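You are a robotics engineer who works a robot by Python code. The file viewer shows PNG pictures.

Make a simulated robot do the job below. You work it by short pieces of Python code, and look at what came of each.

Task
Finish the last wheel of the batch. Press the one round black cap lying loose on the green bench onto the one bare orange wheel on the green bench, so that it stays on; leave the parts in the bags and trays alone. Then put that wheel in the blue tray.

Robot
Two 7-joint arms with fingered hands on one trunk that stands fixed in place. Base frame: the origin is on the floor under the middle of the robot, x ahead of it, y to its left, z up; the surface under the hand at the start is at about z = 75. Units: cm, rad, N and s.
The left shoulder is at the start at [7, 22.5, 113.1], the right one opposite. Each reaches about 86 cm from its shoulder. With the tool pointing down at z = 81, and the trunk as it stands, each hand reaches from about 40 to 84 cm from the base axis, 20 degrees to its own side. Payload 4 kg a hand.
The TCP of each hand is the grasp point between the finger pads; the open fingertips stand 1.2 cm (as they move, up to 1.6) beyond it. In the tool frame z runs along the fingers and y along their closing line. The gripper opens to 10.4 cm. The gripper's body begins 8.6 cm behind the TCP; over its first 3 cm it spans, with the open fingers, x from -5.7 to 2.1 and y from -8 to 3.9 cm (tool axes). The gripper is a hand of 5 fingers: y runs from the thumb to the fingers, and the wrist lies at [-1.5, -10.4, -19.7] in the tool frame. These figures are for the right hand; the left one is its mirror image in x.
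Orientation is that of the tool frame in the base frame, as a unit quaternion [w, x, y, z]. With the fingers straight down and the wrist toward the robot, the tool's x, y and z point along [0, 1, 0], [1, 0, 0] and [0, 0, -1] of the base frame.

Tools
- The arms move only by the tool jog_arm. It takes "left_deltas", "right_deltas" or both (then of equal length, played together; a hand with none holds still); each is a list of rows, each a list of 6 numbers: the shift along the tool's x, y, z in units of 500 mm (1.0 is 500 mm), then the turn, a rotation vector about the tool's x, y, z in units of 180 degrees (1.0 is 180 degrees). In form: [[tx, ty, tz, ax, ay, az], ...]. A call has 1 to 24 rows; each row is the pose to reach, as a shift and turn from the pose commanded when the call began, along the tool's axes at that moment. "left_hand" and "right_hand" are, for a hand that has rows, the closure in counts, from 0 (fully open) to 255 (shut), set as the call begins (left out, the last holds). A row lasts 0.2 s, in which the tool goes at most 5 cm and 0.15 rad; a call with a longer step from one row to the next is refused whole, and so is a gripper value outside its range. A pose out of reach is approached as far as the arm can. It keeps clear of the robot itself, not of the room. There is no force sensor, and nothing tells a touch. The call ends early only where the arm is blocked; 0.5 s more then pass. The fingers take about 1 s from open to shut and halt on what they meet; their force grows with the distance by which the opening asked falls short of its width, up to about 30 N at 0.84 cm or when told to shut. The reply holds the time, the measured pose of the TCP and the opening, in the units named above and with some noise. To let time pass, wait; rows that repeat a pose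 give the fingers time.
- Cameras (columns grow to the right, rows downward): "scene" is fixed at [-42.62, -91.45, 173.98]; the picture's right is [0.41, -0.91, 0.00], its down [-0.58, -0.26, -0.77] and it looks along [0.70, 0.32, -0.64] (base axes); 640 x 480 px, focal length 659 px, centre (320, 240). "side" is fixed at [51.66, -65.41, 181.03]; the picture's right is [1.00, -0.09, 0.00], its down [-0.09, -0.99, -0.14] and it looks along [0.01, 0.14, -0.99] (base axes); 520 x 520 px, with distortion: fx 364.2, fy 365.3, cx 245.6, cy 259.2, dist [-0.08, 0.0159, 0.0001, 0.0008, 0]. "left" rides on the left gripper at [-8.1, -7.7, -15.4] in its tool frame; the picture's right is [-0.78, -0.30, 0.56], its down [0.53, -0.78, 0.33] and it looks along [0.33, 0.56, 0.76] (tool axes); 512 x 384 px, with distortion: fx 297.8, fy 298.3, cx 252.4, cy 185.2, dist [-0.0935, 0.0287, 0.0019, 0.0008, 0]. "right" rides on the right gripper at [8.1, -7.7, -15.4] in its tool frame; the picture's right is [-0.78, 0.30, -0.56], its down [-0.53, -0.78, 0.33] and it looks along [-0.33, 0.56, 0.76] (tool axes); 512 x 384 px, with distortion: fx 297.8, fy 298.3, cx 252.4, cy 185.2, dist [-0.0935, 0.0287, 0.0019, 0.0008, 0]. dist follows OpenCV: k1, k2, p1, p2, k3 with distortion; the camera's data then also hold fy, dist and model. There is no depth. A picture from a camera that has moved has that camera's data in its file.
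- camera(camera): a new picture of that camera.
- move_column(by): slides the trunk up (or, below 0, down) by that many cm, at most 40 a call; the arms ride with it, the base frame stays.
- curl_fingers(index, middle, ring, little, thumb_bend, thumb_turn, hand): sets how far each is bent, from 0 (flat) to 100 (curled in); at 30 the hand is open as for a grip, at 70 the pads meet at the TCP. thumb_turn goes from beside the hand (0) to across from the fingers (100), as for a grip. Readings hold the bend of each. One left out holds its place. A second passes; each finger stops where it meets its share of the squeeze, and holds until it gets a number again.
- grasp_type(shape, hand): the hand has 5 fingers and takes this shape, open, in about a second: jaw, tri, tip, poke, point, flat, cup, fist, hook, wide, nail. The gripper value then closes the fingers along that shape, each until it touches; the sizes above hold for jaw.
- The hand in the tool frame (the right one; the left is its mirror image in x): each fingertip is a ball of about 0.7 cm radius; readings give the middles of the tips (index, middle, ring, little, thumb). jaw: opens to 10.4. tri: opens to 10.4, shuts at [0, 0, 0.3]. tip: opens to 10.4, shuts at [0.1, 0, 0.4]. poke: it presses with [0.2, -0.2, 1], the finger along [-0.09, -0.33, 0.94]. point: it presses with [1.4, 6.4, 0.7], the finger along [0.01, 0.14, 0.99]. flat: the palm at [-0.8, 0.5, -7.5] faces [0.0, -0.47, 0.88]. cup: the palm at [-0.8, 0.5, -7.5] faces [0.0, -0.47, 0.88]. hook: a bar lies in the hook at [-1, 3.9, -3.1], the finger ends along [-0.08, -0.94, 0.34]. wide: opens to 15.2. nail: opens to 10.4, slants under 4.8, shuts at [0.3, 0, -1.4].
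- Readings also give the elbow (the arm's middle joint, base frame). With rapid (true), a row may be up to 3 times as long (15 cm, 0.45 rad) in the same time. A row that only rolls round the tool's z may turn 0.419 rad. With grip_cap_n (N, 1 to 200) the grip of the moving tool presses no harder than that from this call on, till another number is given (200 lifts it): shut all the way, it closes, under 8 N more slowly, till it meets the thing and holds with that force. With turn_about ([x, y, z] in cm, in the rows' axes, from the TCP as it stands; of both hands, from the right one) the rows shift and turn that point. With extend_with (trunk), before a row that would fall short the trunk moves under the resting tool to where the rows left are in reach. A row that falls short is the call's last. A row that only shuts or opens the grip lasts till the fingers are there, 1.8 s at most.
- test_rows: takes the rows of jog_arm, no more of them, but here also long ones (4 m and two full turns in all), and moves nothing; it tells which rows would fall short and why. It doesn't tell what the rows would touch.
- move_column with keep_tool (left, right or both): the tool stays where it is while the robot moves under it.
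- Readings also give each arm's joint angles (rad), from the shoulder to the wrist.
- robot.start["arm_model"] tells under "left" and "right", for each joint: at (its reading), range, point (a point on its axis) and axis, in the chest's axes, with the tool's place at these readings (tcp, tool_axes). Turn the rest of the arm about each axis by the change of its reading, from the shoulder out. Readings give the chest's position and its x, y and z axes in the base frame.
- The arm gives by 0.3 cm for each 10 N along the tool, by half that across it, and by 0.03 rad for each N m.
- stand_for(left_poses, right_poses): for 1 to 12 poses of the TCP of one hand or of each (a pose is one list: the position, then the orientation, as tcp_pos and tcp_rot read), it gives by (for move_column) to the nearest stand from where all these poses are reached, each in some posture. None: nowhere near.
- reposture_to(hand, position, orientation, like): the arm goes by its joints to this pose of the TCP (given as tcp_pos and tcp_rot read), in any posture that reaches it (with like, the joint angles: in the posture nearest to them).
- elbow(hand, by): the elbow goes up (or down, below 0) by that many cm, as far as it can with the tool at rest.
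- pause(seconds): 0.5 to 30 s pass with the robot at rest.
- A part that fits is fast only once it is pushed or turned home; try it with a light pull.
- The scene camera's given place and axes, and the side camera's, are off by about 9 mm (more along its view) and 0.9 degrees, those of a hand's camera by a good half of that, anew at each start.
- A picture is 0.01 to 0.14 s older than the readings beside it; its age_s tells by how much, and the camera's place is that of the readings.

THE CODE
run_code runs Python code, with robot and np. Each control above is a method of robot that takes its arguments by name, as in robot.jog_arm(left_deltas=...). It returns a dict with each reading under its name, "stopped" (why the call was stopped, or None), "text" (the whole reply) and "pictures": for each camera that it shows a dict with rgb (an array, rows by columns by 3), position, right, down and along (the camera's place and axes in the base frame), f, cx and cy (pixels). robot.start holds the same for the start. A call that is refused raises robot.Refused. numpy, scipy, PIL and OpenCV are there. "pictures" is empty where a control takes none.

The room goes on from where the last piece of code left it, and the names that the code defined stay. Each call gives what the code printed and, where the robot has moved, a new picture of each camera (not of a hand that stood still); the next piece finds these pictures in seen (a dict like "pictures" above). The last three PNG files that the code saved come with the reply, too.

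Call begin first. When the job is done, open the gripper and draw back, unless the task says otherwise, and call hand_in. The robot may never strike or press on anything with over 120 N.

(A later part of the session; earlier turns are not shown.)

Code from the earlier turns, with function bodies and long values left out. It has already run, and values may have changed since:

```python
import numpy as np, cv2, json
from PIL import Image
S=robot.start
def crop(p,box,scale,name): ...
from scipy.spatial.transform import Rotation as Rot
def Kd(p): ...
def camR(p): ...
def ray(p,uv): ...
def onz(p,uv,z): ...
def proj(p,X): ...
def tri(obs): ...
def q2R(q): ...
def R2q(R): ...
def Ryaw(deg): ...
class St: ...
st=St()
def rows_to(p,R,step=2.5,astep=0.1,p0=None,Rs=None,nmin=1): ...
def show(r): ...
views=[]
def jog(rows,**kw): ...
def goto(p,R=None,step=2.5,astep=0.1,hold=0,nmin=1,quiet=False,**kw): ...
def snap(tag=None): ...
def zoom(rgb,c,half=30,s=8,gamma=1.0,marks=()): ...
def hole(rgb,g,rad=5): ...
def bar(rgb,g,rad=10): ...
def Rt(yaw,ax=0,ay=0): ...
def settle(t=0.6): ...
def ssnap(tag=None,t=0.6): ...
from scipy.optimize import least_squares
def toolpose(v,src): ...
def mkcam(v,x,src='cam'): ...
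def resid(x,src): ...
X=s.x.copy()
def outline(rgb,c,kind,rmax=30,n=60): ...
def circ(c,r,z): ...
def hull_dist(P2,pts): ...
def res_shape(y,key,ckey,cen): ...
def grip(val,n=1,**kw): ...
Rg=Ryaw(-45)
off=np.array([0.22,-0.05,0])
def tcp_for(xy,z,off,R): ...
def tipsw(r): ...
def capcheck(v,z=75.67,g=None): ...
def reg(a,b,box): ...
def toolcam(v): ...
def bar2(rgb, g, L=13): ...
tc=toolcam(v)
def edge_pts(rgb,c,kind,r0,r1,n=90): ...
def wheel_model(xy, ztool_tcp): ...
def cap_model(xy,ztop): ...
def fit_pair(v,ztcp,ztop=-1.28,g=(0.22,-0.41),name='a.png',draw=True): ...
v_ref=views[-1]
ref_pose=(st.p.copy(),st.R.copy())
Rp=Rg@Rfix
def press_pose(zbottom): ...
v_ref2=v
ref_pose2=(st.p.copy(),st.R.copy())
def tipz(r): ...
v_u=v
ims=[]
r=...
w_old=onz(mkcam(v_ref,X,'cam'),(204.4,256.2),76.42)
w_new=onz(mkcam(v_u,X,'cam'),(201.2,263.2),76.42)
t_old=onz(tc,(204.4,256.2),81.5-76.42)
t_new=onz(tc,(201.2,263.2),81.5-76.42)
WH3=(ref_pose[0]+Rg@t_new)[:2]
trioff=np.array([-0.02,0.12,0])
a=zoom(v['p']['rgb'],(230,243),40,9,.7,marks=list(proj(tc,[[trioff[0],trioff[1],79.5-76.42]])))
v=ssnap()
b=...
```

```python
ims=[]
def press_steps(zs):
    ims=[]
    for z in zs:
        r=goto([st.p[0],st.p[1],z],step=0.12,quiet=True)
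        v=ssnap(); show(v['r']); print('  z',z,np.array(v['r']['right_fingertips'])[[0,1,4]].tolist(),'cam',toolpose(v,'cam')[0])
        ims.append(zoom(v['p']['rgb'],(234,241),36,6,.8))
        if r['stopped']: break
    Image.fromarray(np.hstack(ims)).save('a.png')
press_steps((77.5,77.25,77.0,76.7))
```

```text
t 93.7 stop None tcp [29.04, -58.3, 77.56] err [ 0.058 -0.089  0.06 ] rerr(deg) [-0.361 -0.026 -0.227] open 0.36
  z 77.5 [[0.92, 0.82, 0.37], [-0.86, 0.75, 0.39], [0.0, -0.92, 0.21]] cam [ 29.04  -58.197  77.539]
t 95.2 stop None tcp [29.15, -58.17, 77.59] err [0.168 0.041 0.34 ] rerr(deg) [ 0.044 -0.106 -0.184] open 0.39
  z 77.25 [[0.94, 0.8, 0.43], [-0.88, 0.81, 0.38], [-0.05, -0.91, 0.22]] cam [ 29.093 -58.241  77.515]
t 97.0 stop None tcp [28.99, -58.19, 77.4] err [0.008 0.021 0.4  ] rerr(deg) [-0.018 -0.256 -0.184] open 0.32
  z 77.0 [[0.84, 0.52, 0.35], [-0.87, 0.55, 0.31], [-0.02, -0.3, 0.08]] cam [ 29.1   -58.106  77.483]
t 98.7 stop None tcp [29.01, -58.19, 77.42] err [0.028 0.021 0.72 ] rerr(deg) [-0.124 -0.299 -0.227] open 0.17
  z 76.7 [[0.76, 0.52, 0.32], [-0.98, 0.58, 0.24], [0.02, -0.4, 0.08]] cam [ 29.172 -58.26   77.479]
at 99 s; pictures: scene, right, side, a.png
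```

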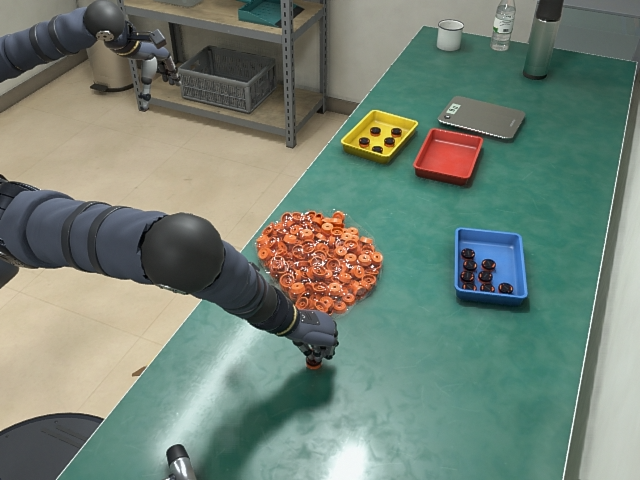

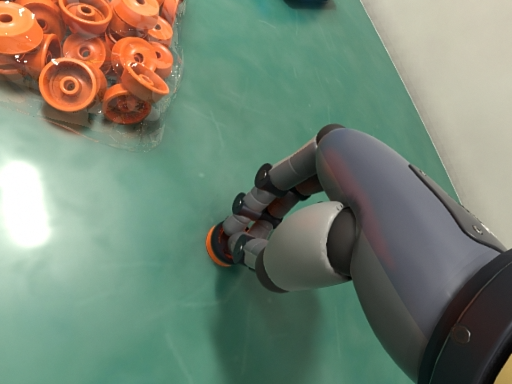

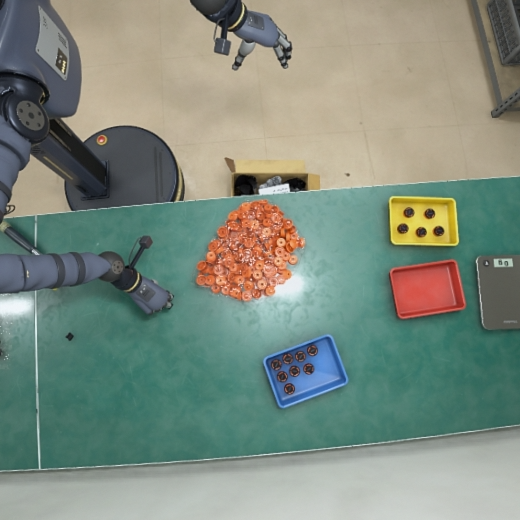

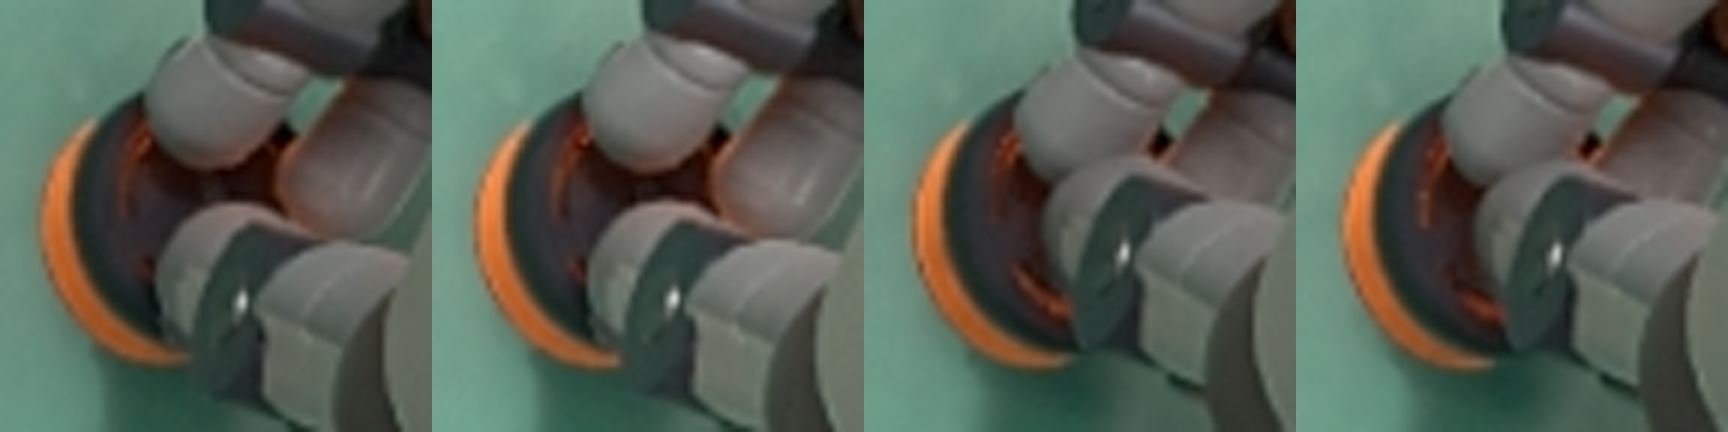

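```python
press_steps((76.5,76.3,76.1))
```

```text
t 100.2 stop None tcp [29.04, -58.2, 77.42] err [0.058 0.011 0.92 ] rerr(deg) [-0.08  -0.405 -0.333] open 0.26
  z 76.5 [[0.74, 0.45, 0.26], [-0.98, 0.58, 0.24], [0.02, -0.4, 0.16]] cam [ 29.254 -58.218  77.57 ]
t 101.5 stop None tcp [29.24, -58.26, 77.45] err [ 0.258 -0.049  1.15 ] rerr(deg) [-0.08  -0.405 -0.078] open 0.21
  z 76.3 [[0.74, 0.45, 0.26], [-0.98, 0.58, 0.24], [0.02, -0.4, 0.16]] cam [ 29.284 -58.218  77.57 ]
t 103.0 stop None tcp [29.22, -58.27, 77.44] err [ 0.238 -0.059  1.34 ] rerr(deg) [-0.292 -0.493 -0.184] open 0.25
  z 76.1 [[0.76, 0.4, 0.36], [-0.98, 0.58, 0.24], [0.02, -0.4, 0.16]] cam [ 29.191 -58.234  77.544]
at 103 s; pictures: scene, side, a.png
```

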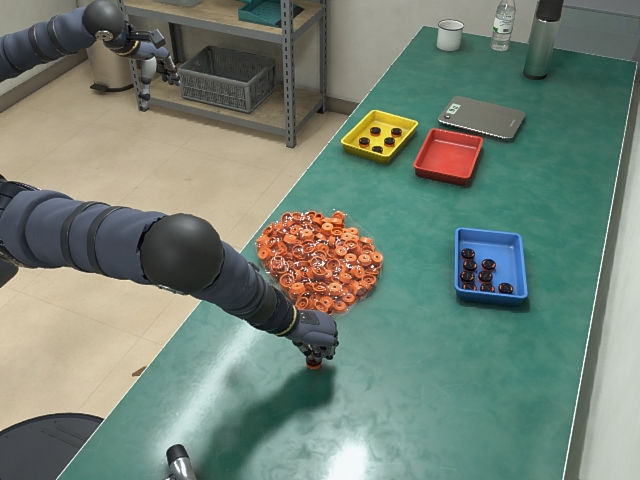

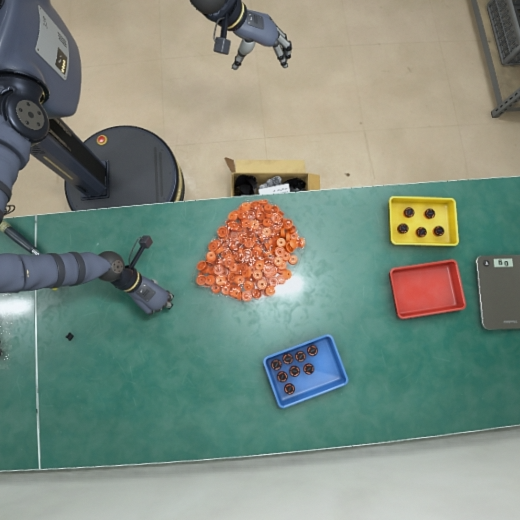

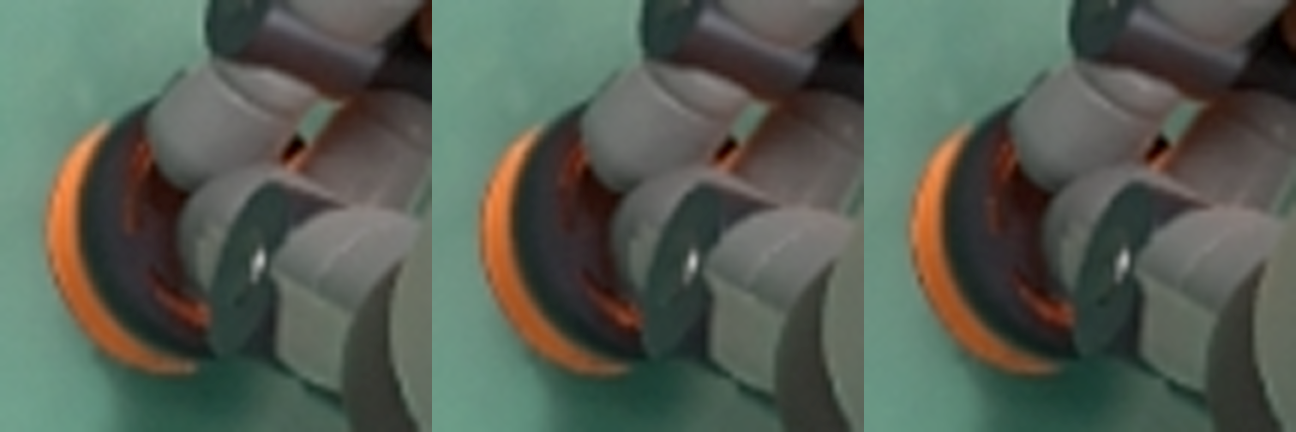

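```python
r=goto([st.p[0],st.p[1],77.8],step=0.2)
v=ssnap(); a=zoom(v['p']['rgb'],(234,241),36,8,.7)
goto(ref_pose[0],ref_pose[1],step=0.8,quiet=True)
v=ssnap(); show(v['r']); v_w=v; print(v['r']['chest position'],v['r']['left_tcp_pos'])
Image.fromarray(np.hstack([a,zoom(v_u['p']['rgb'],(200,262),36,8,.7),zoom(v['p']['rgb'],(200,262),36,8,.7)])).save('a.png')
```

```text
t 105.3 stop None tcp [29.01, -58.19, 77.8] err [0.028 0.021 0.   ] rerr(deg) [ 0.106  0.044 -0.227] open 0.24
t 108.0 stop None tcp [29.85, -59.13, 81.5] err [0.075 0.044 0.   ] rerr(deg) [ 0.106  0.044 -0.227] open 0.24
[0.03, -0.03, 113.24] [60.55, -8.23, 105.17]
at 108 s; pictures: scene, right, left, side, a.png
```

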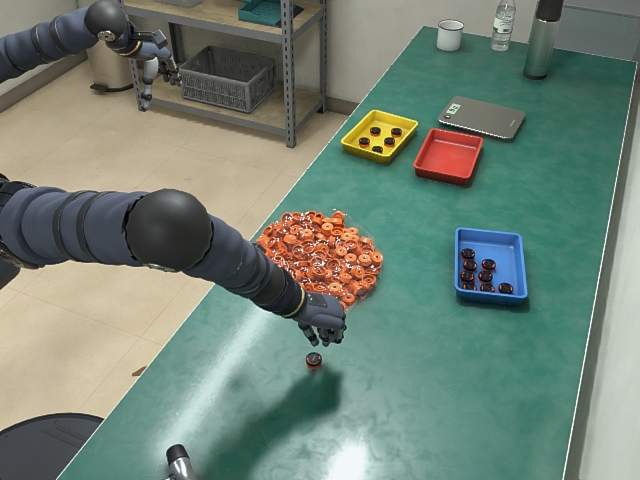

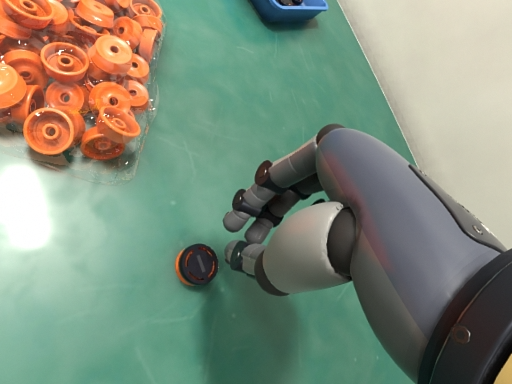

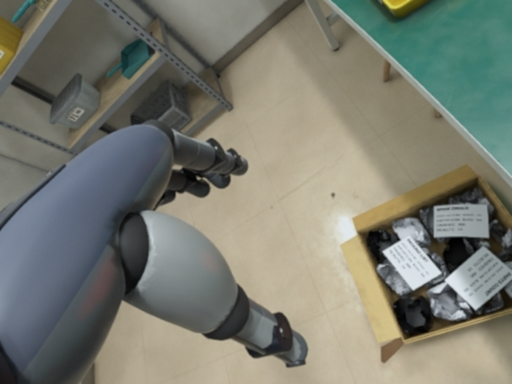

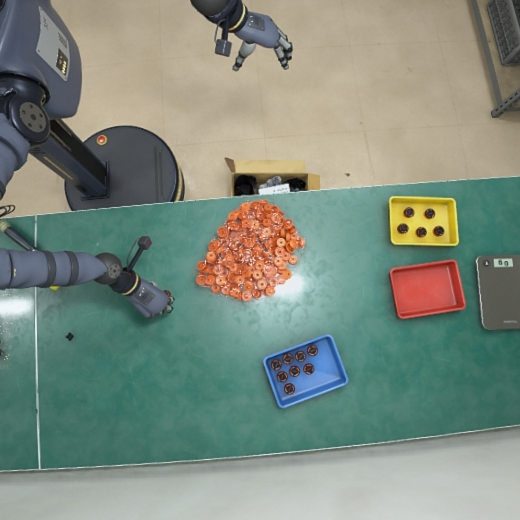

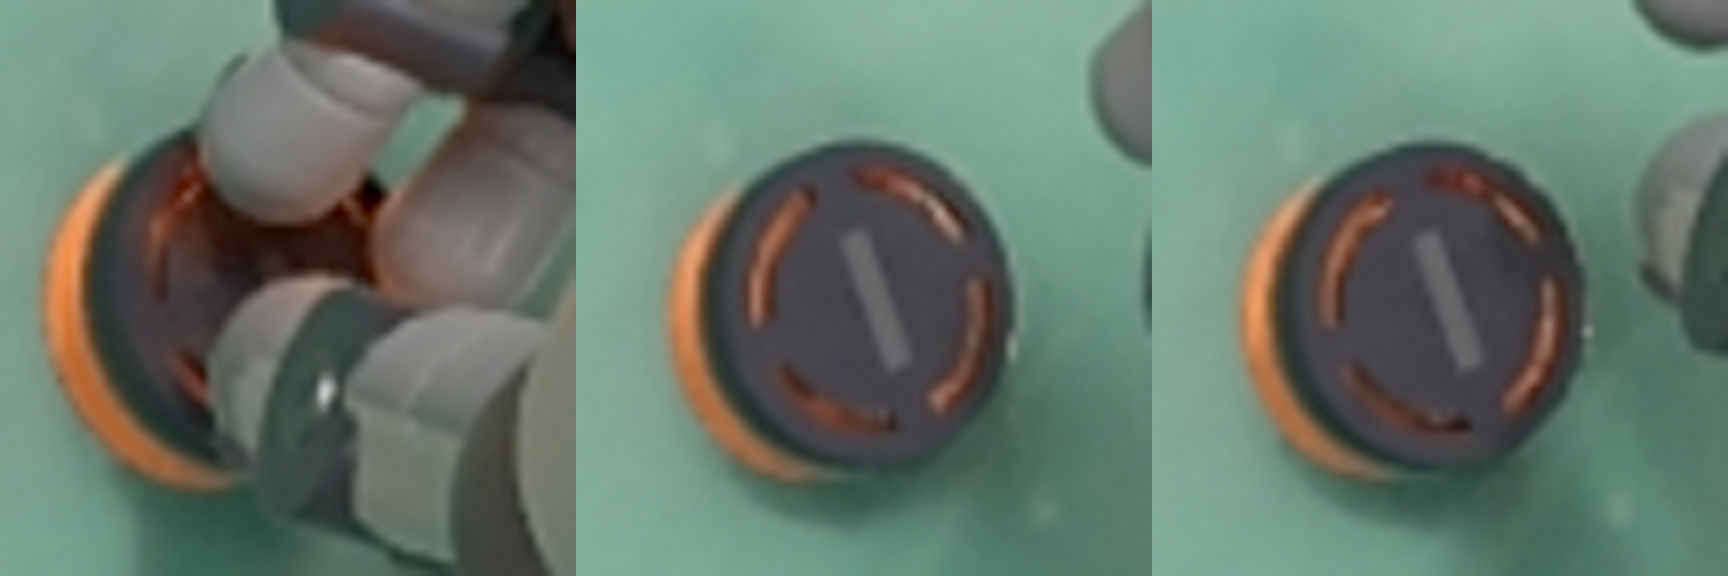

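```python
c=bar2(v_w['p']['rgb'],(201,263)); print(c)
t_new=onz(tc,(200.7,263.0),81.5-76.42); WH4=(ref_pose[0]+Rg@t_new)[:2]; print(WH4)
r=robot.grasp_type(shape='nail',hand='right'); st.last=r
r=grip(150,6); r=settle(); print(r['right_opening'],r['right_fingertips'])
goto(tcp_for(WH4,77.0,off,Rg),Rg,step=1.0,quiet=True)
goto(tcp_for(WH4,75.2,off,Rg),Rg,step=0.4,quiet=True)
v=ssnap(); show(v['r']); c=bar2(v['p']['rgb'],proj(tc,[.22,-.05,75.2-76.42])[0]); print(c,onz(tc,c,75.2-76.42))
Image.fromarray(zoom(v['p']['rgb'],(250,238),50,9,.7,marks=[c])).save('a.png')
```

```text
(200.52857941561166, 263.08393400028666)
[ 29.079 -58.276]
4.25 [[0.13, 2.8, -1.37], [-0.96, -0.4, -4.64], [-2.42, -0.71, -5.49], [-3.66, -0.78, -6.21], [0.11, -2.97, -1.49]]
t 115.2 stop None tcp [29.07, -58.41, 75.2] err [0.111 0.057 0.   ] rerr(deg) [ 0.255 -0.018 -0.227] open 4.25
(251.6525936749354, 231.75717249475787) [ 0.212  0.044 -1.22 ]
at 115 s; pictures: scene, right, side, a.png
```

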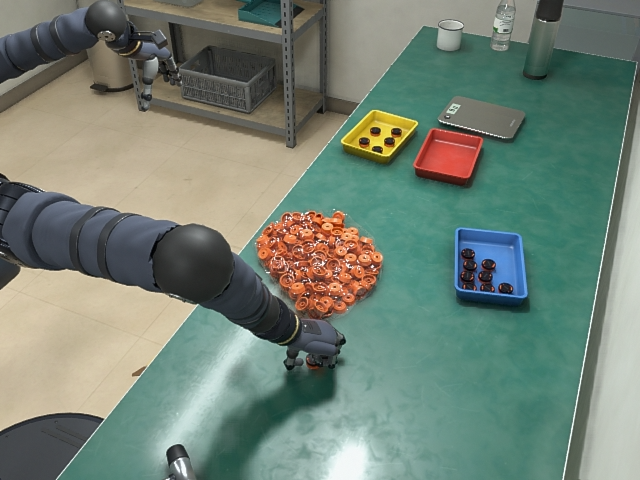

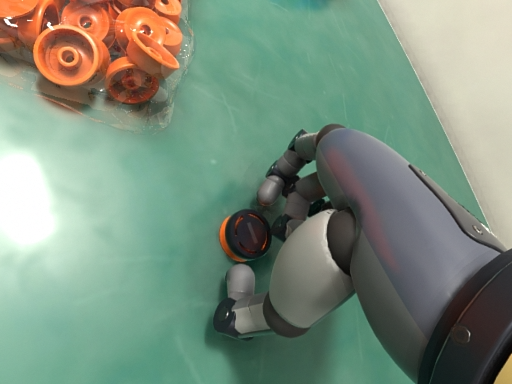

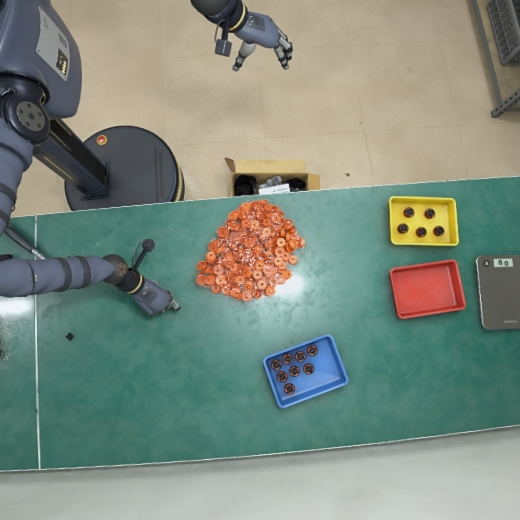

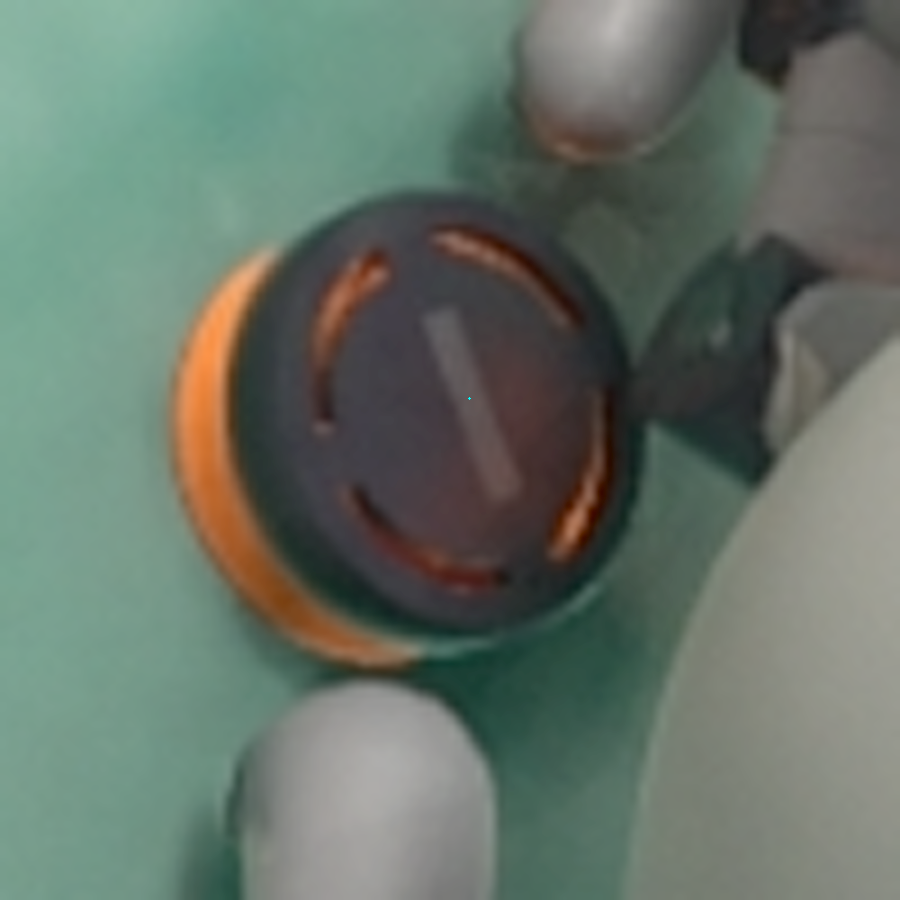

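```python
goto(st.p+Rg@np.array([0,0.08,0.05]),step=0.3,quiet=True)
r=grip(255,1,grip_cap_n=5); v=ssnap(t=0.8); show(v['r']); print(v['r']['right_fingertips'][0],v['r']['right_fingertips'][4])
a=zoom(v['p']['rgb'],(246,238),45,9,.7)
goto(st.p+[0,0,1.2],step=0.3,quiet=True)
v=ssnap(); show(v['r']); print(v['r']['right_fingertips'][0],v['r']['right_fingertips'][4])
Image.fromarray(np.hstack([a,zoom(v['p']['rgb'],(246,238),45,9,.7)])).save('a.png')
```

```text
t 117.8 stop None tcp [29.15, -58.5, 75.2] err [0.135 0.023 0.05 ] rerr(deg) [ 0.255 -0.018 -0.227] open 2.26
[0.29, 1.4, -1.33] [0.16, -2.43, -1.42]
t 119.5 stop None tcp [29.01, -58.51, 76.29] err [-0.005  0.013 -0.06 ] rerr(deg) [ 0.255 -0.018 -0.227] open 2.25
[0.29, 1.4, -1.33] [0.16, -2.43, -1.42]
at 120 s; pictures: scene, right, side, a.png
```

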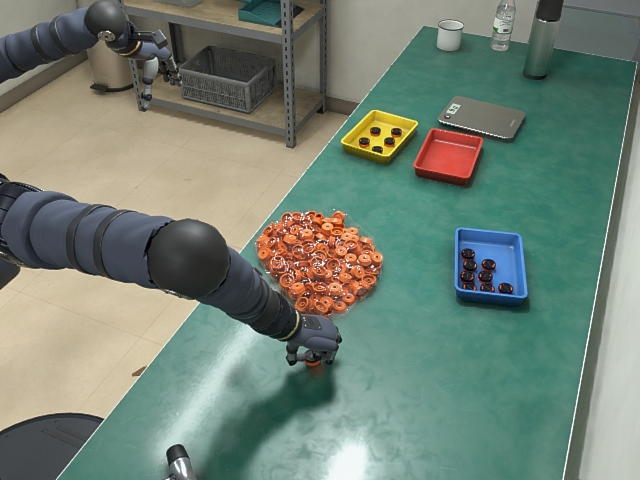

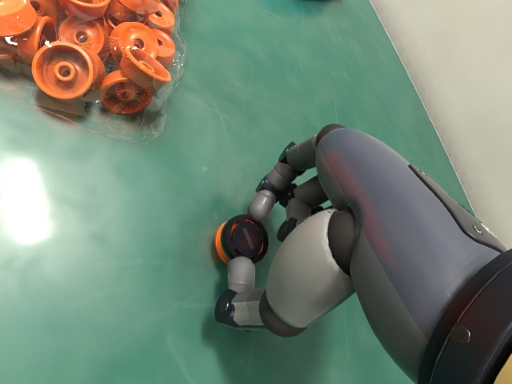

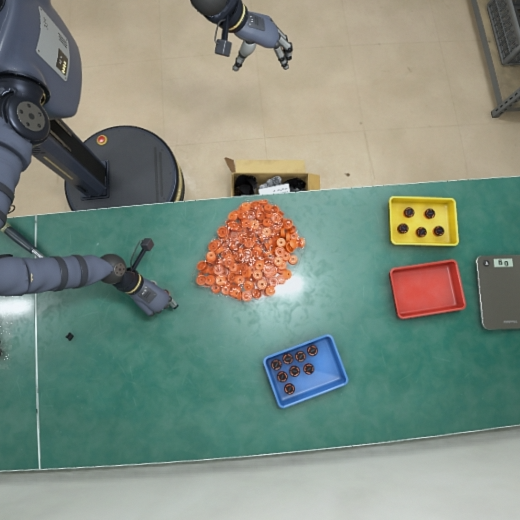

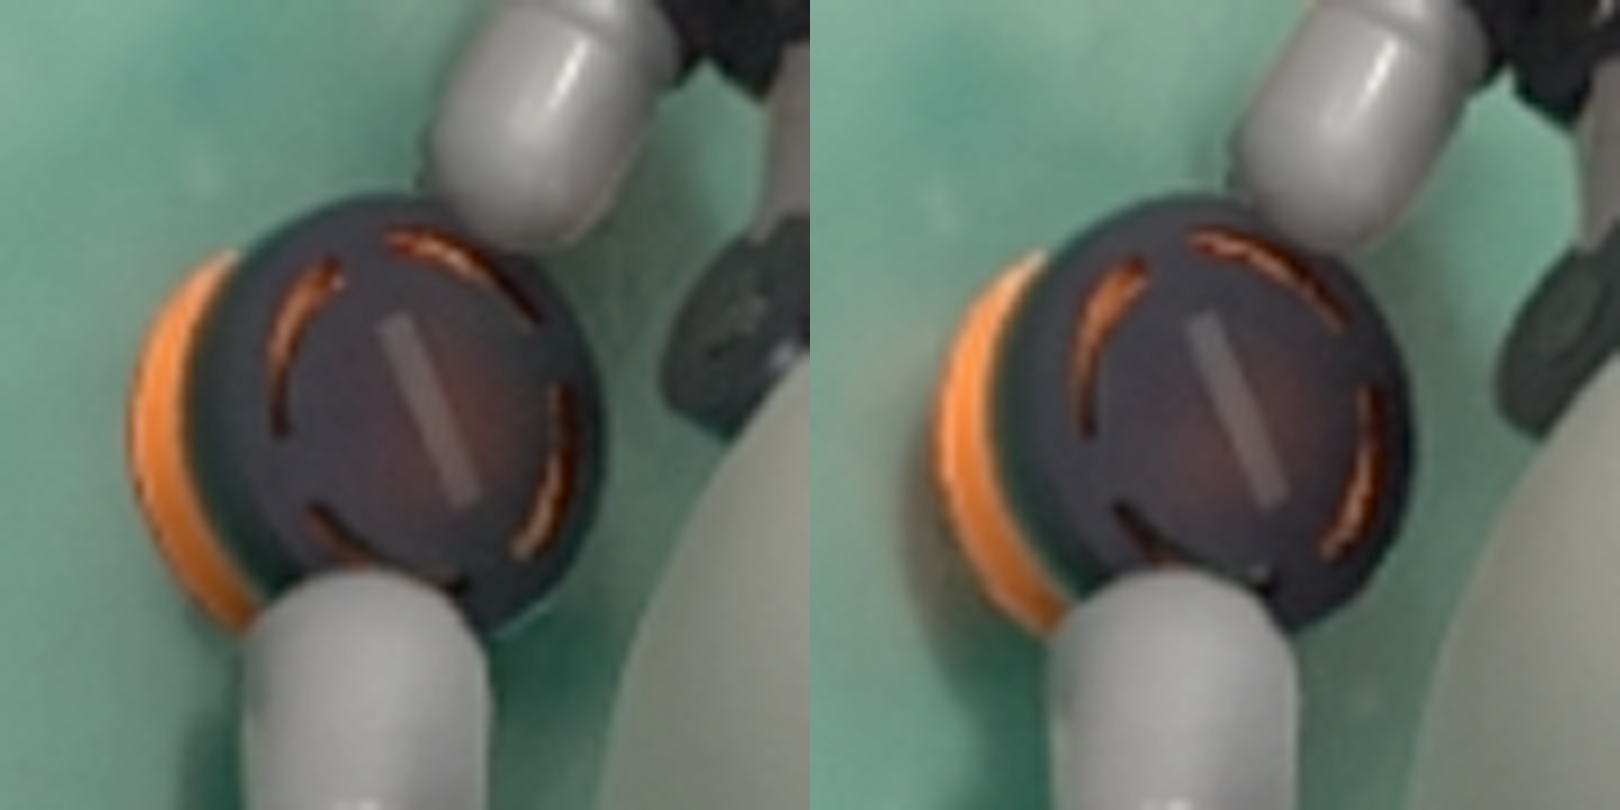

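```python
goto([st.p[0],st.p[1],75.13],step=0.3,quiet=True); settle()
r=grip(145,3); show(r)
goto([st.p[0],st.p[1],81.5],step=0.8,quiet=True)
v=ssnap(); v_x=v; c=bar2(v['p']['rgb'],proj(tc,[.3,-.45,81.5-76.42])[0]); WH5=(st.p+Rg@onz(tc,c,81.5-76.42))[:2]; print(c,WH5)
Image.fromarray(zoom(v['p']['rgb'],c,36,10,.7,marks=[c])).save('a.png')
for pos,R in [((66,-82,85),Ryaw(-45)),((66,-82,76),Ryaw(-45)),((70,-84,76),Ryaw(-45)),((70,-84,76),Ryaw(-30)),((70,-84,76),Ryaw(-15))]:
    print(pos,robot.stand_for(right_poses=[list(pos)+R2q(R)])['text'])
```

```text
t 123.1 stop None tcp [29.07, -58.53, 75.04] err [ 0.055 -0.007 -0.09 ] rerr(deg) [ 0.255 -0.018 -0.227] open 4.43
(202.9227548191972, 254.1090183927304) [ 28.882 -58.023]
(66, -82, 85) by: None
(66, -82, 76) by: None
(70, -84, 76) by: None
(70, -84, 76) by: None
(70, -84, 76) by: None
at 126 s; pictures: scene, right, side, a.png
```

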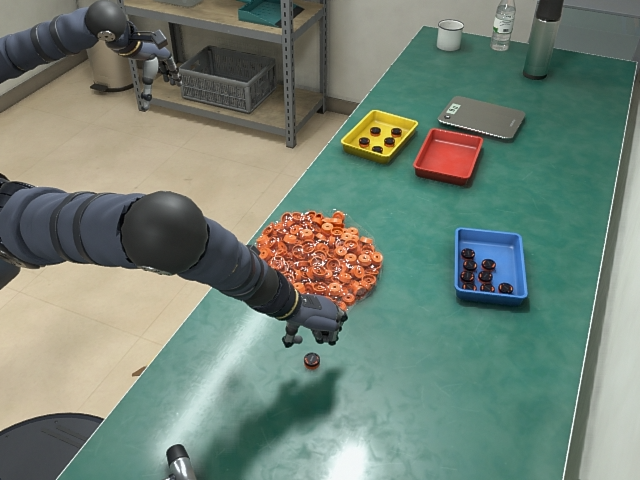

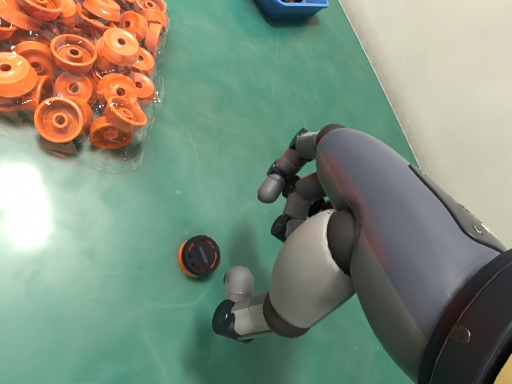

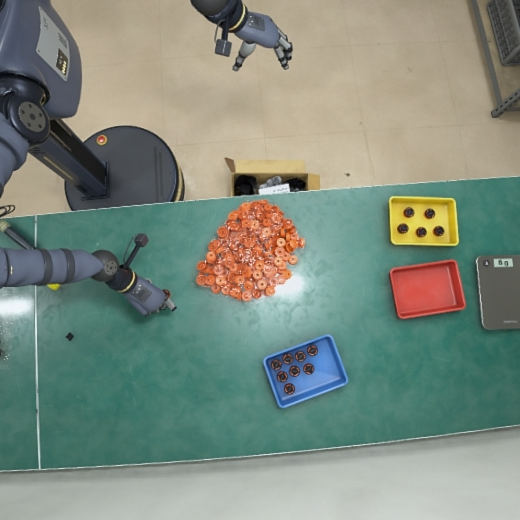

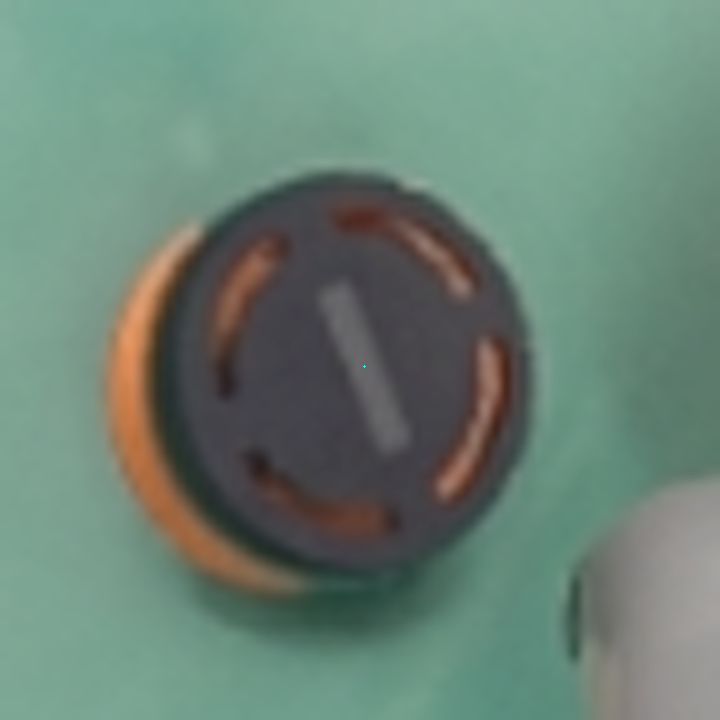

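```python
goto([st.p[0],st.p[1],89],step=2.5,quiet=True)
tv=[]
for pos,R in [((48,-68,89),Rt(-35,0,0)),((56,-73,88),Rt(-40,-20,0))]:
    t=robot.test_rows(right_deltas=rows_to(pos,R,4,.14)); print(t['text'])
    if not t['text'].startswith('every'): break
    r=goto(pos,R,step=2.5)
    v=ssnap(); tv.append(v); print(v['r']['right_joint angles'],v['r']['right_elbow'],v['r']['chest position'])
Image.fromarray(cv2.resize(np.hstack([u['p']['rgb'] for u in tv]).astype(np.uint8),None,fx=1.8,fy=1.8,interpolation=cv2.INTER_CUBIC)).save('a.png')
```

```text
every row is in reach
right fingertips at the last pose, as now bent (base frame): [[50.6, -69.6, 90.4], [47.2, -68.5, 93.7], [46.1, -69.6, 94.5], [45.2, -70.5, 95.2], [45.6, -66.1, 90.5]]
t 129.2 stop None tcp [48.0, -68.04, 89.0] err [ 0.   -0.04  0.  ] rerr(deg) [0.203 0.106 0.026] open 4.43
[-0.773, 2.452, -0.646, 1.386, 1.018, 0.262, 1.936] [25.35, -44.28, 129.51] [0.04, 0.02, 113.05]
every row is in reach
right fingertips at the last pose, as now bent (base frame): [[57.9, -74.4, 90.3], [54.0, -72.4, 92.3], [52.5, -73.3, 92.9], [51.4, -73.9, 93.5], [53.5, -70.7, 88.4]]
t 131.7 stop None tcp [56.09, -72.89, 88.08] err [0.09 0.11 0.08] rerr(deg) [-0.03  -0.175  0.282] open 4.42
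[-0.909, 1.955, 0.161, 1.199, 0.632, -0.29, 1.726] [18.23, -53.02, 119.44] [0.05, 0.02, 113.05]
at 132 s; pictures: scene, right, side, a.png
```

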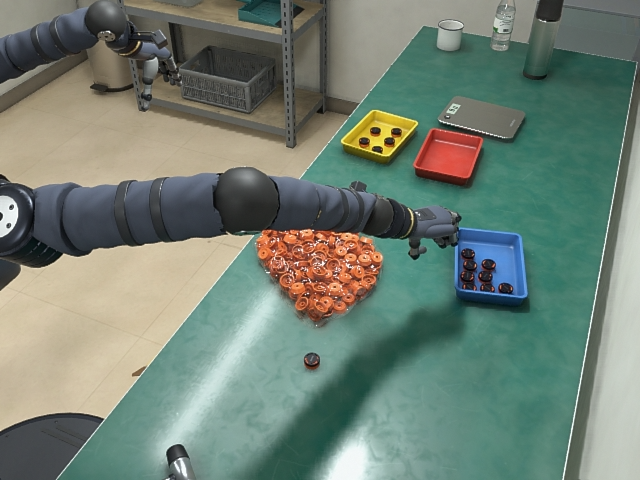

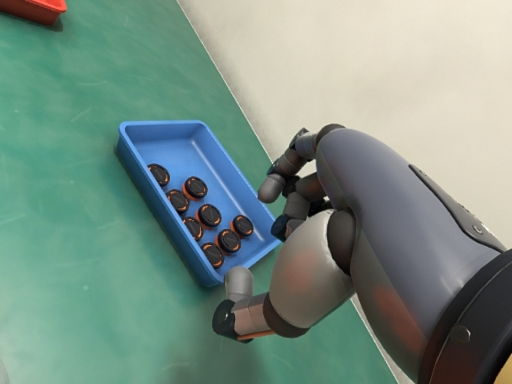

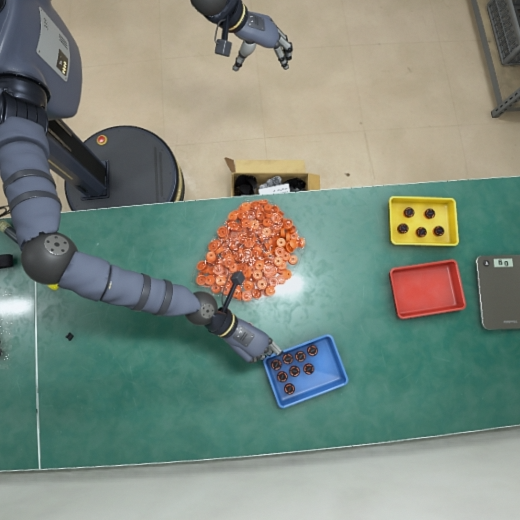

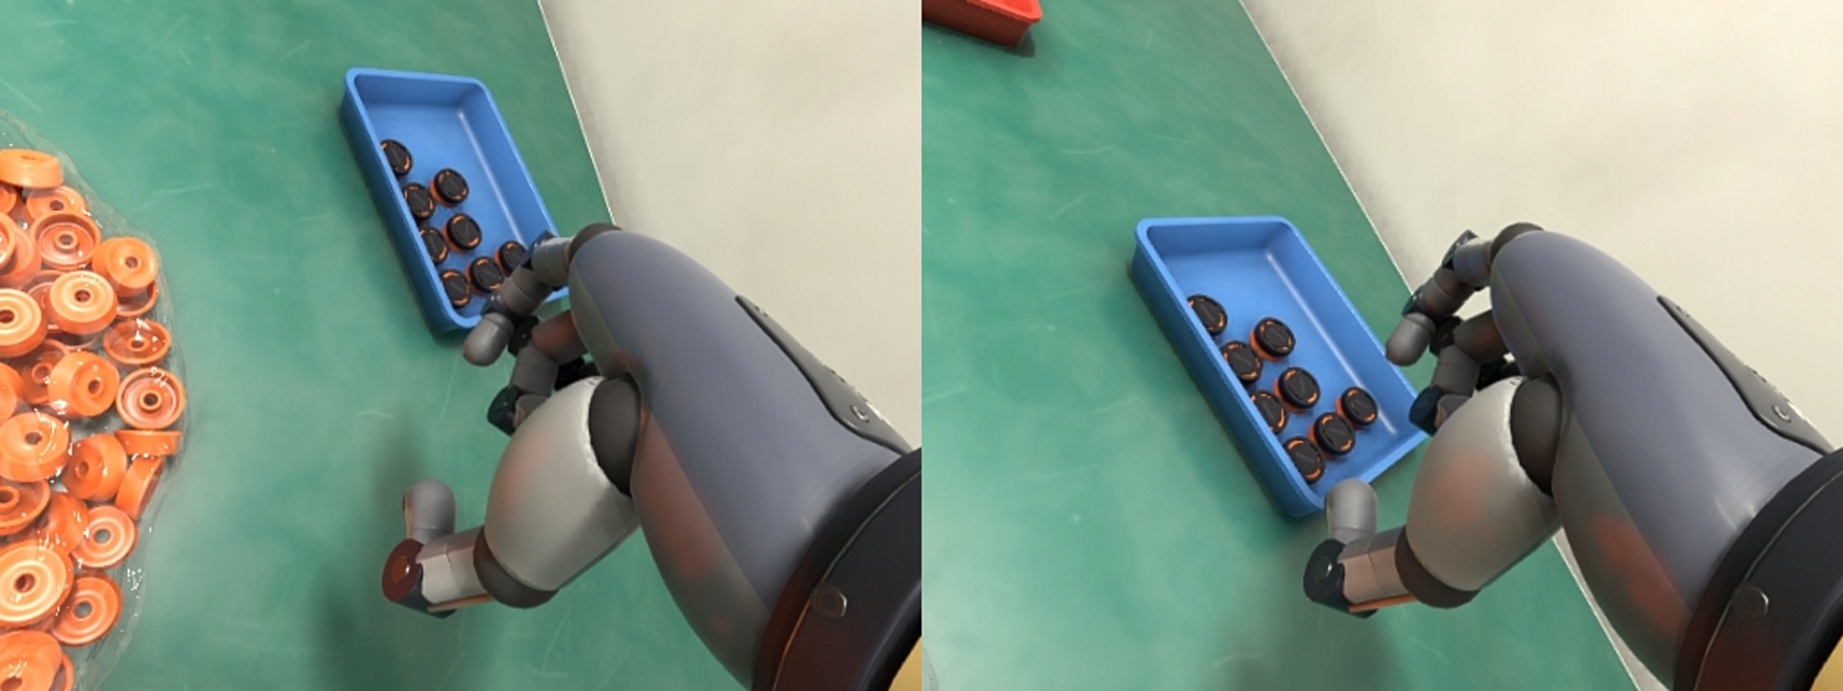

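```python
Image.fromarray(zoom(tv[1]['p']['rgb'],(200,205),95,6,.8)).save('a.png')
Image.fromarray(zoom(tv[0]['p']['rgb'],(252,110),85,6,.8)).save('b.png')
AM=S['arm_model']['right']
q0=np.array(AM['at']); PT=np.array(AM['point']); AX=np.array(AM['axis']); RNG=np.array(AM['range'])
Rtool0=np.array(AM['tool_axes']).T; T0=np.array(AM['tcp'])
def fk(q,chest=(0,0,113.1)):
    R=np.eye(3);t=np.zeros(3); pts=[]
    for i in range(7):
        pts.append(R@PT[i]+t)
        Ri=Rot.from_rotvec(AX[i]/np.linalg.norm(AX[i])*(q[i]-q0[i])).as_matrix()
        t=t+R@(PT[i]-Ri@PT[i]); R=R@Ri
    c=np.array(chest)
    return R@T0+t+c,R@Rtool0,np.array(pts)+c
for u in tv:
    p_,R_,pts=fk(np.array(u['r']['right_joint angles']),u['r']['chest position']); print(p_,u['r']['right_tcp_pos'],np.degrees(Rot.from_matrix(R_@q2R(u['r']['right_tcp_rot']).T).as_rotvec()))
    print(pts, [R_.T@(x-p_) for x in pts[4:]])
print(np.linalg.norm(PT[3]-PT[1]),np.linalg.norm(PT[5]-PT[3]),np.linalg.norm(PT[6]-PT[5]),np.linalg.norm(T0-PT[6]),np.linalg.norm(T0-PT[5]))
```

```text
[ 48.116 -67.993  89.096] [48.02, -68.03, 88.96] [-0.155 -0.133 -0.048]
[[  7.02  -15.46  113.06 ]
 [  7.019 -22.46  113.06 ]
 [ 12.354 -28.761 118.53 ]
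 [ 25.406 -44.383 129.627]
 [ 30.299 -51.151 123.92 ]
 [ 38.69  -63.236 108.82 ]
 [ 41.405 -65.135 104.433]] [array([  3.6  , -24.26 , -34.818]), array([ -1.496, -10.452, -19.725]), array([ -1.496,  -7.138, -15.338])]
[ 56.244 -72.845  88.052] [56.12, -72.88, 88.08] [0.008 0.003 0.014]
[[  7.03  -15.46  113.06 ]
 [  7.029 -22.46  113.061]
 [  9.957 -31.642 115.341]
 [ 18.236 -52.934 119.294]
 [ 26.013 -57.491 114.704]
 [ 42.498 -63.406 102.968]
 [ 46.056 -66.356  99.991]] [array([ -7.456, -21.86 , -36.421]), array([ -1.494, -10.451, -19.725]), array([ -1.496,  -7.138, -15.338])]
33.06243941393314 31.061497066303804 5.498017824634622 16.98330356556109 22.37289878401992
at 132 s; pictures: a.png, b.png
```

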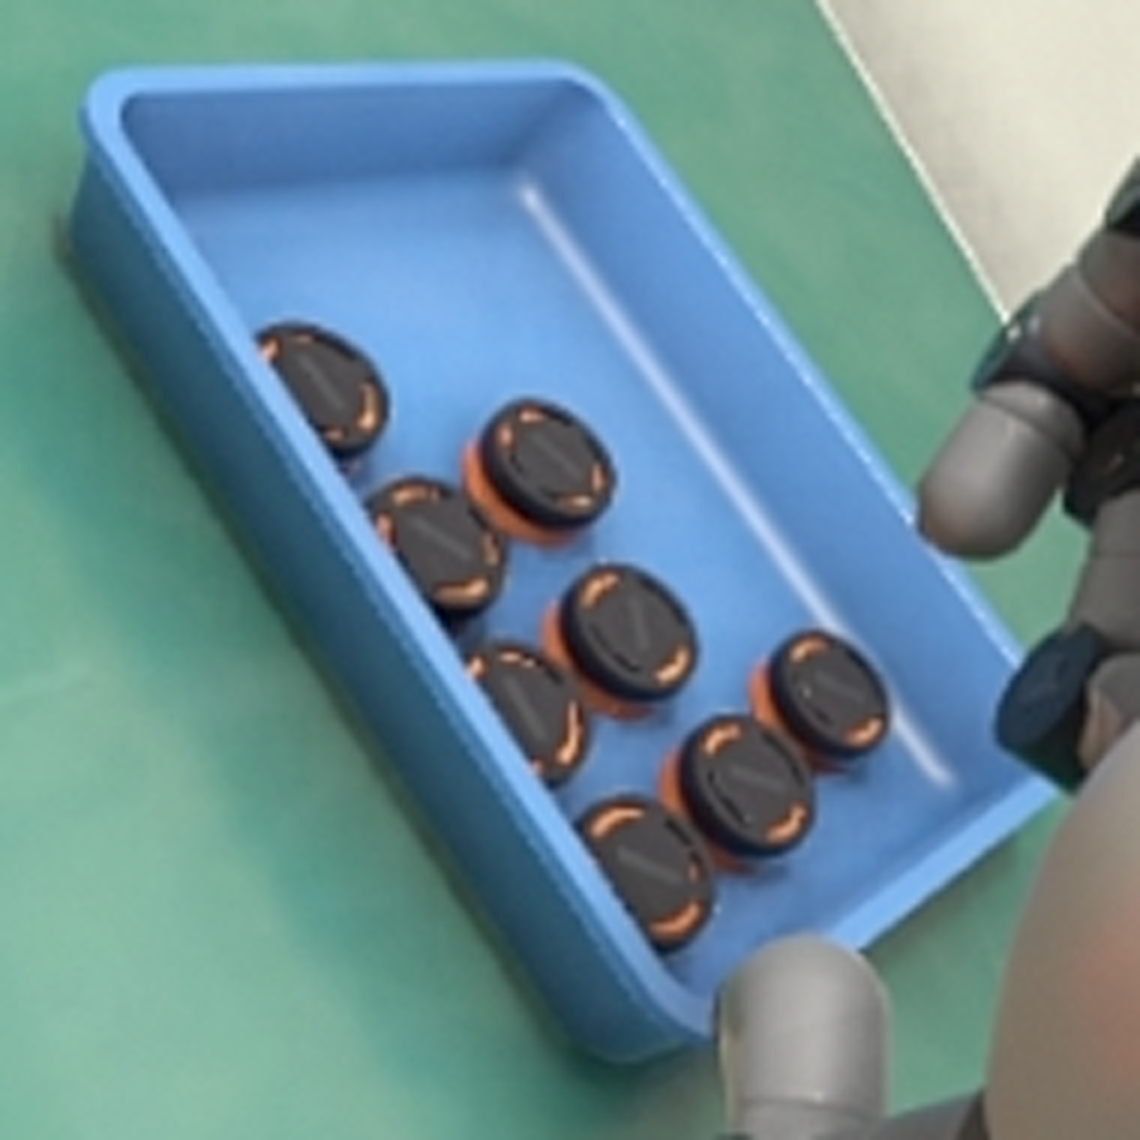

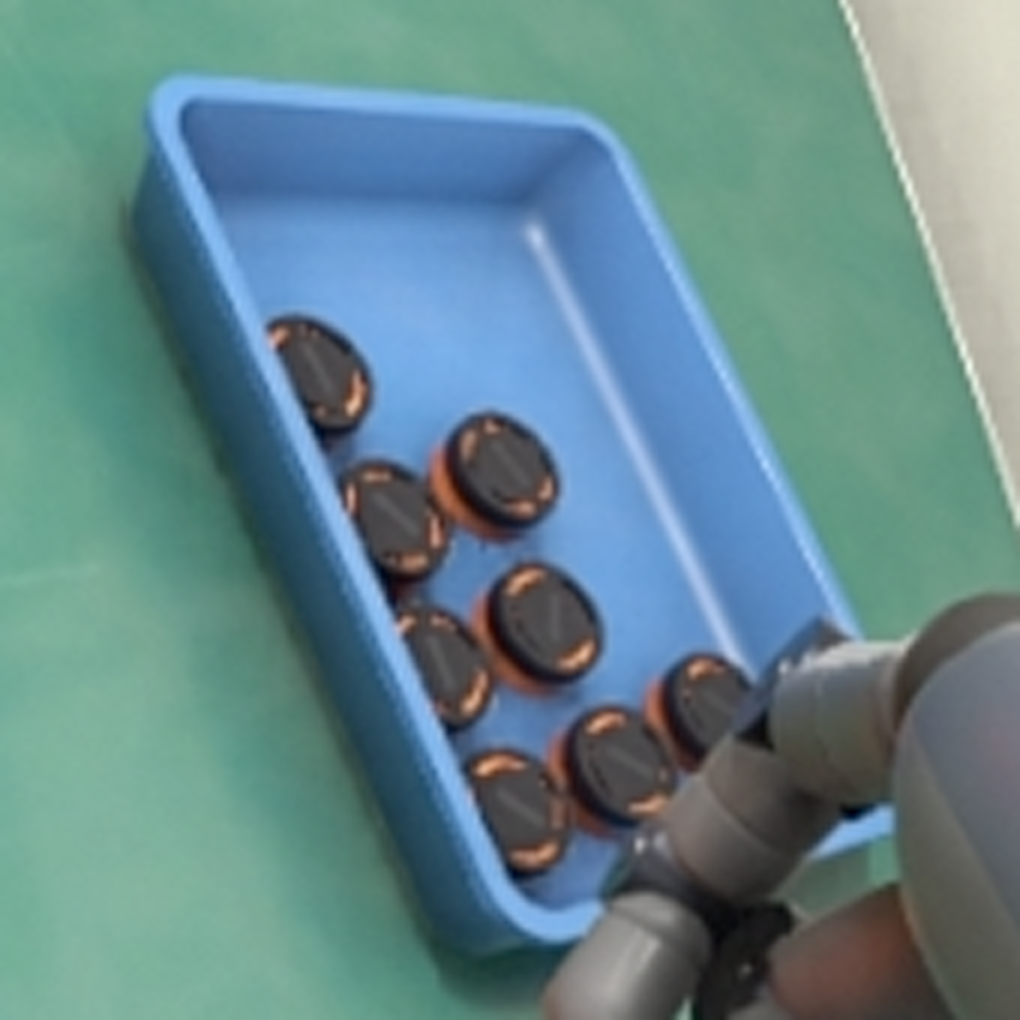

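```python
pa=mkcam(tv[1],X); pb=mkcam(tv[0],X)
A_=lambda u:(105+u[0]/6-.42,110+u[1]/6-.42); B_=lambda u:(167+u[0]/6-.42,25+u[1]/6-.42)
wa=[(320,381),(440,540),(525,708),(650,866),(551,455),(635,626),(752,779),(833,688)]
wb=[(318,369),(393,515),(440,660),(518,806),(505,464),(548,618),(622,760),(712,703)]
FW=[]
for a,b in zip(wa,wb):
    W,e=tri([(pa,A_(a)),(pb,B_(b))]); FW.append(W); print(W,round(e[0],3))
FW=np.array(FW)
for nm,a,b in [('inner far-left',(125,105),(185,107)),('outer far-right',(585,70),(600,122)),('floor far-right',(525,185),(530,228)),('outer far-left',(88,88),(152,92))]:
    print(nm,tri([(pa,A_(a)),(pb,B_(b))]))
# rectangle fit to the rim's outer edges
edges={'far':[(pa,A_((150,64))),(pa,A_((500,60))),(pb,B_((220,75))),(pb,B_((540,105)))],
 'right':[(pa,A_((650,148))),(pa,A_((1000,640))),(pb,B_((650,200))),(pb,B_((830,590)))],
 'left':[(pa,A_((105,170))),(pa,A_((400,630))),(pa,A_((620,970))),(pb,B_((160,165))),(pb,B_((330,555))),(pb,B_((480,890)))],
 'near':[(pa,A_((1040,812))),(pa,A_((880,938))),(pb,B_((880,838))),(pb,B_((585,940)))]}
def rres(y):
    cx,cy,a,L,Wd,z=y; u=np.array([np.cos(a),np.sin(a)]); w=np.array([-np.sin(a),np.cos(a)]); out=[]
    for k,ob in edges.items():
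        for p,uv in ob:
            d=onz(p,uv,z)[:2]-[cx,cy]
            out.append({'far':d@u-L/2,'near':d@u+L/2,'left':d@w-Wd/2,'right':d@w+Wd/2}[k])
    return out
s=least_squares(rres,[67,-82,.25,21,15,79]); TR=s.x; print(TR,s.fun)
cx,cy,a,L,Wd,zr=TR; tu=np.array([np.cos(a),np.sin(a)]); tw=np.array([-np.sin(a),np.cos(a)])
corn=[np.array([cx,cy])+i*L/2*tu+j*Wd/2*tw for i,j in ((-1,1),(1,1),(1,-1),(-1,-1))]; print(corn)
print('wheels in tray frame',np.c_[(FW[:,:2]-[cx,cy])@tu,(FW[:,:2]-[cx,cy])@tw])
print('dist from shoulder',np.linalg.norm(FW[:,:2]-[7,-22.5],axis=1))
```

```text
[ 69.141 -76.573  77.435] 0.007
[ 65.399 -77.489  77.854] 0.014
[ 62.079 -78.02   77.723] 0.002
[ 58.955 -79.435  77.518] 0.023
[ 67.682 -81.32   77.31 ] 0.004
[ 63.672 -81.494  77.398] 0.018
[ 60.203 -82.565  77.543] 0.019
[ 61.726 -85.474  77.815] 0.016
inner far-left (array([ 73.174, -72.962,  79.669]), [0.049796206888898735, 0.049796206888876114])
outer far-right (array([ 77.733, -85.67 ,  78.851]), [0.03499009412132888, 0.03499009412131313])
floor far-right (array([ 75.661, -84.382,  76.787]), [0.018225073238003982, 0.0182250732380003])
outer far-left (array([ 72.065, -71.552,  80.891]), [0.010203188656753829, 0.010203188656737203])
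[ 66.868 -81.915   0.257  20.532  14.347  78.525] [-0.014 -0.108  0.114  0.008  0.006  0.092 -0.168  0.07   0.054 -0.083
 -0.099  0.112  0.07  -0.055 -0.005 -0.02   0.047 -0.021]
[array([ 55.117, -77.581]), array([ 74.977, -72.37 ]), array([ 78.618, -86.248]), array([ 58.759, -91.459])]
wheels in tray frame [[ 3.555  4.589]
 [-0.297  4.654]
 [-3.643  4.982]
 [-7.024  4.407]
 [ 0.939  0.369]
 [-2.984  1.218]
 [-6.611  1.063]
 [-5.877 -2.138]]
dist from shoulder [82.374 80.214 78.206 77.077 84.511 81.805 80.24  83.431]
at 132 s; pictures: none, as the robot has not moved
```

```python
for by in (-11,-10):
    r=robot.move_column(by=by,keep_tool='right'); st.last=r; show(r); print(r['right_joint angles'],r['right_elbow'],r['chest position'],r['left_tcp_pos'],r['left_elbow'])
    if r['stopped'] or r['right_elbow'][2]<92: break
```

```text
t 134.5 stop None tcp [56.09, -72.85, 88.06] err [0.09 0.15 0.06] rerr(deg) [-0.03  -0.175  0.282] open 4.42
[-0.599, 2.274, -0.361, 1.257, 1.063, -0.101, 1.66] [20.53, -48.13, 118.57] [0.03, 0.07, 102.26] [60.66, -8.11, 94.26] [39.96, 20.28, 103.25]
t 136.9 stop None tcp [56.2, -72.8, 87.94] err [ 0.2   0.2  -0.06] rerr(deg) [ 0.043 -0.017  0.224] open 4.42
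[-0.583, 2.562, -0.668, 1.196, 0.661, 0.204, 2.388] [23.17, -41.48, 113.72] [-0.04, 0.05, 92.11] [60.54, -8.24, 84.29] [40.07, 20.66, 92.66]
at 137 s; pictures: scene, left, side
```

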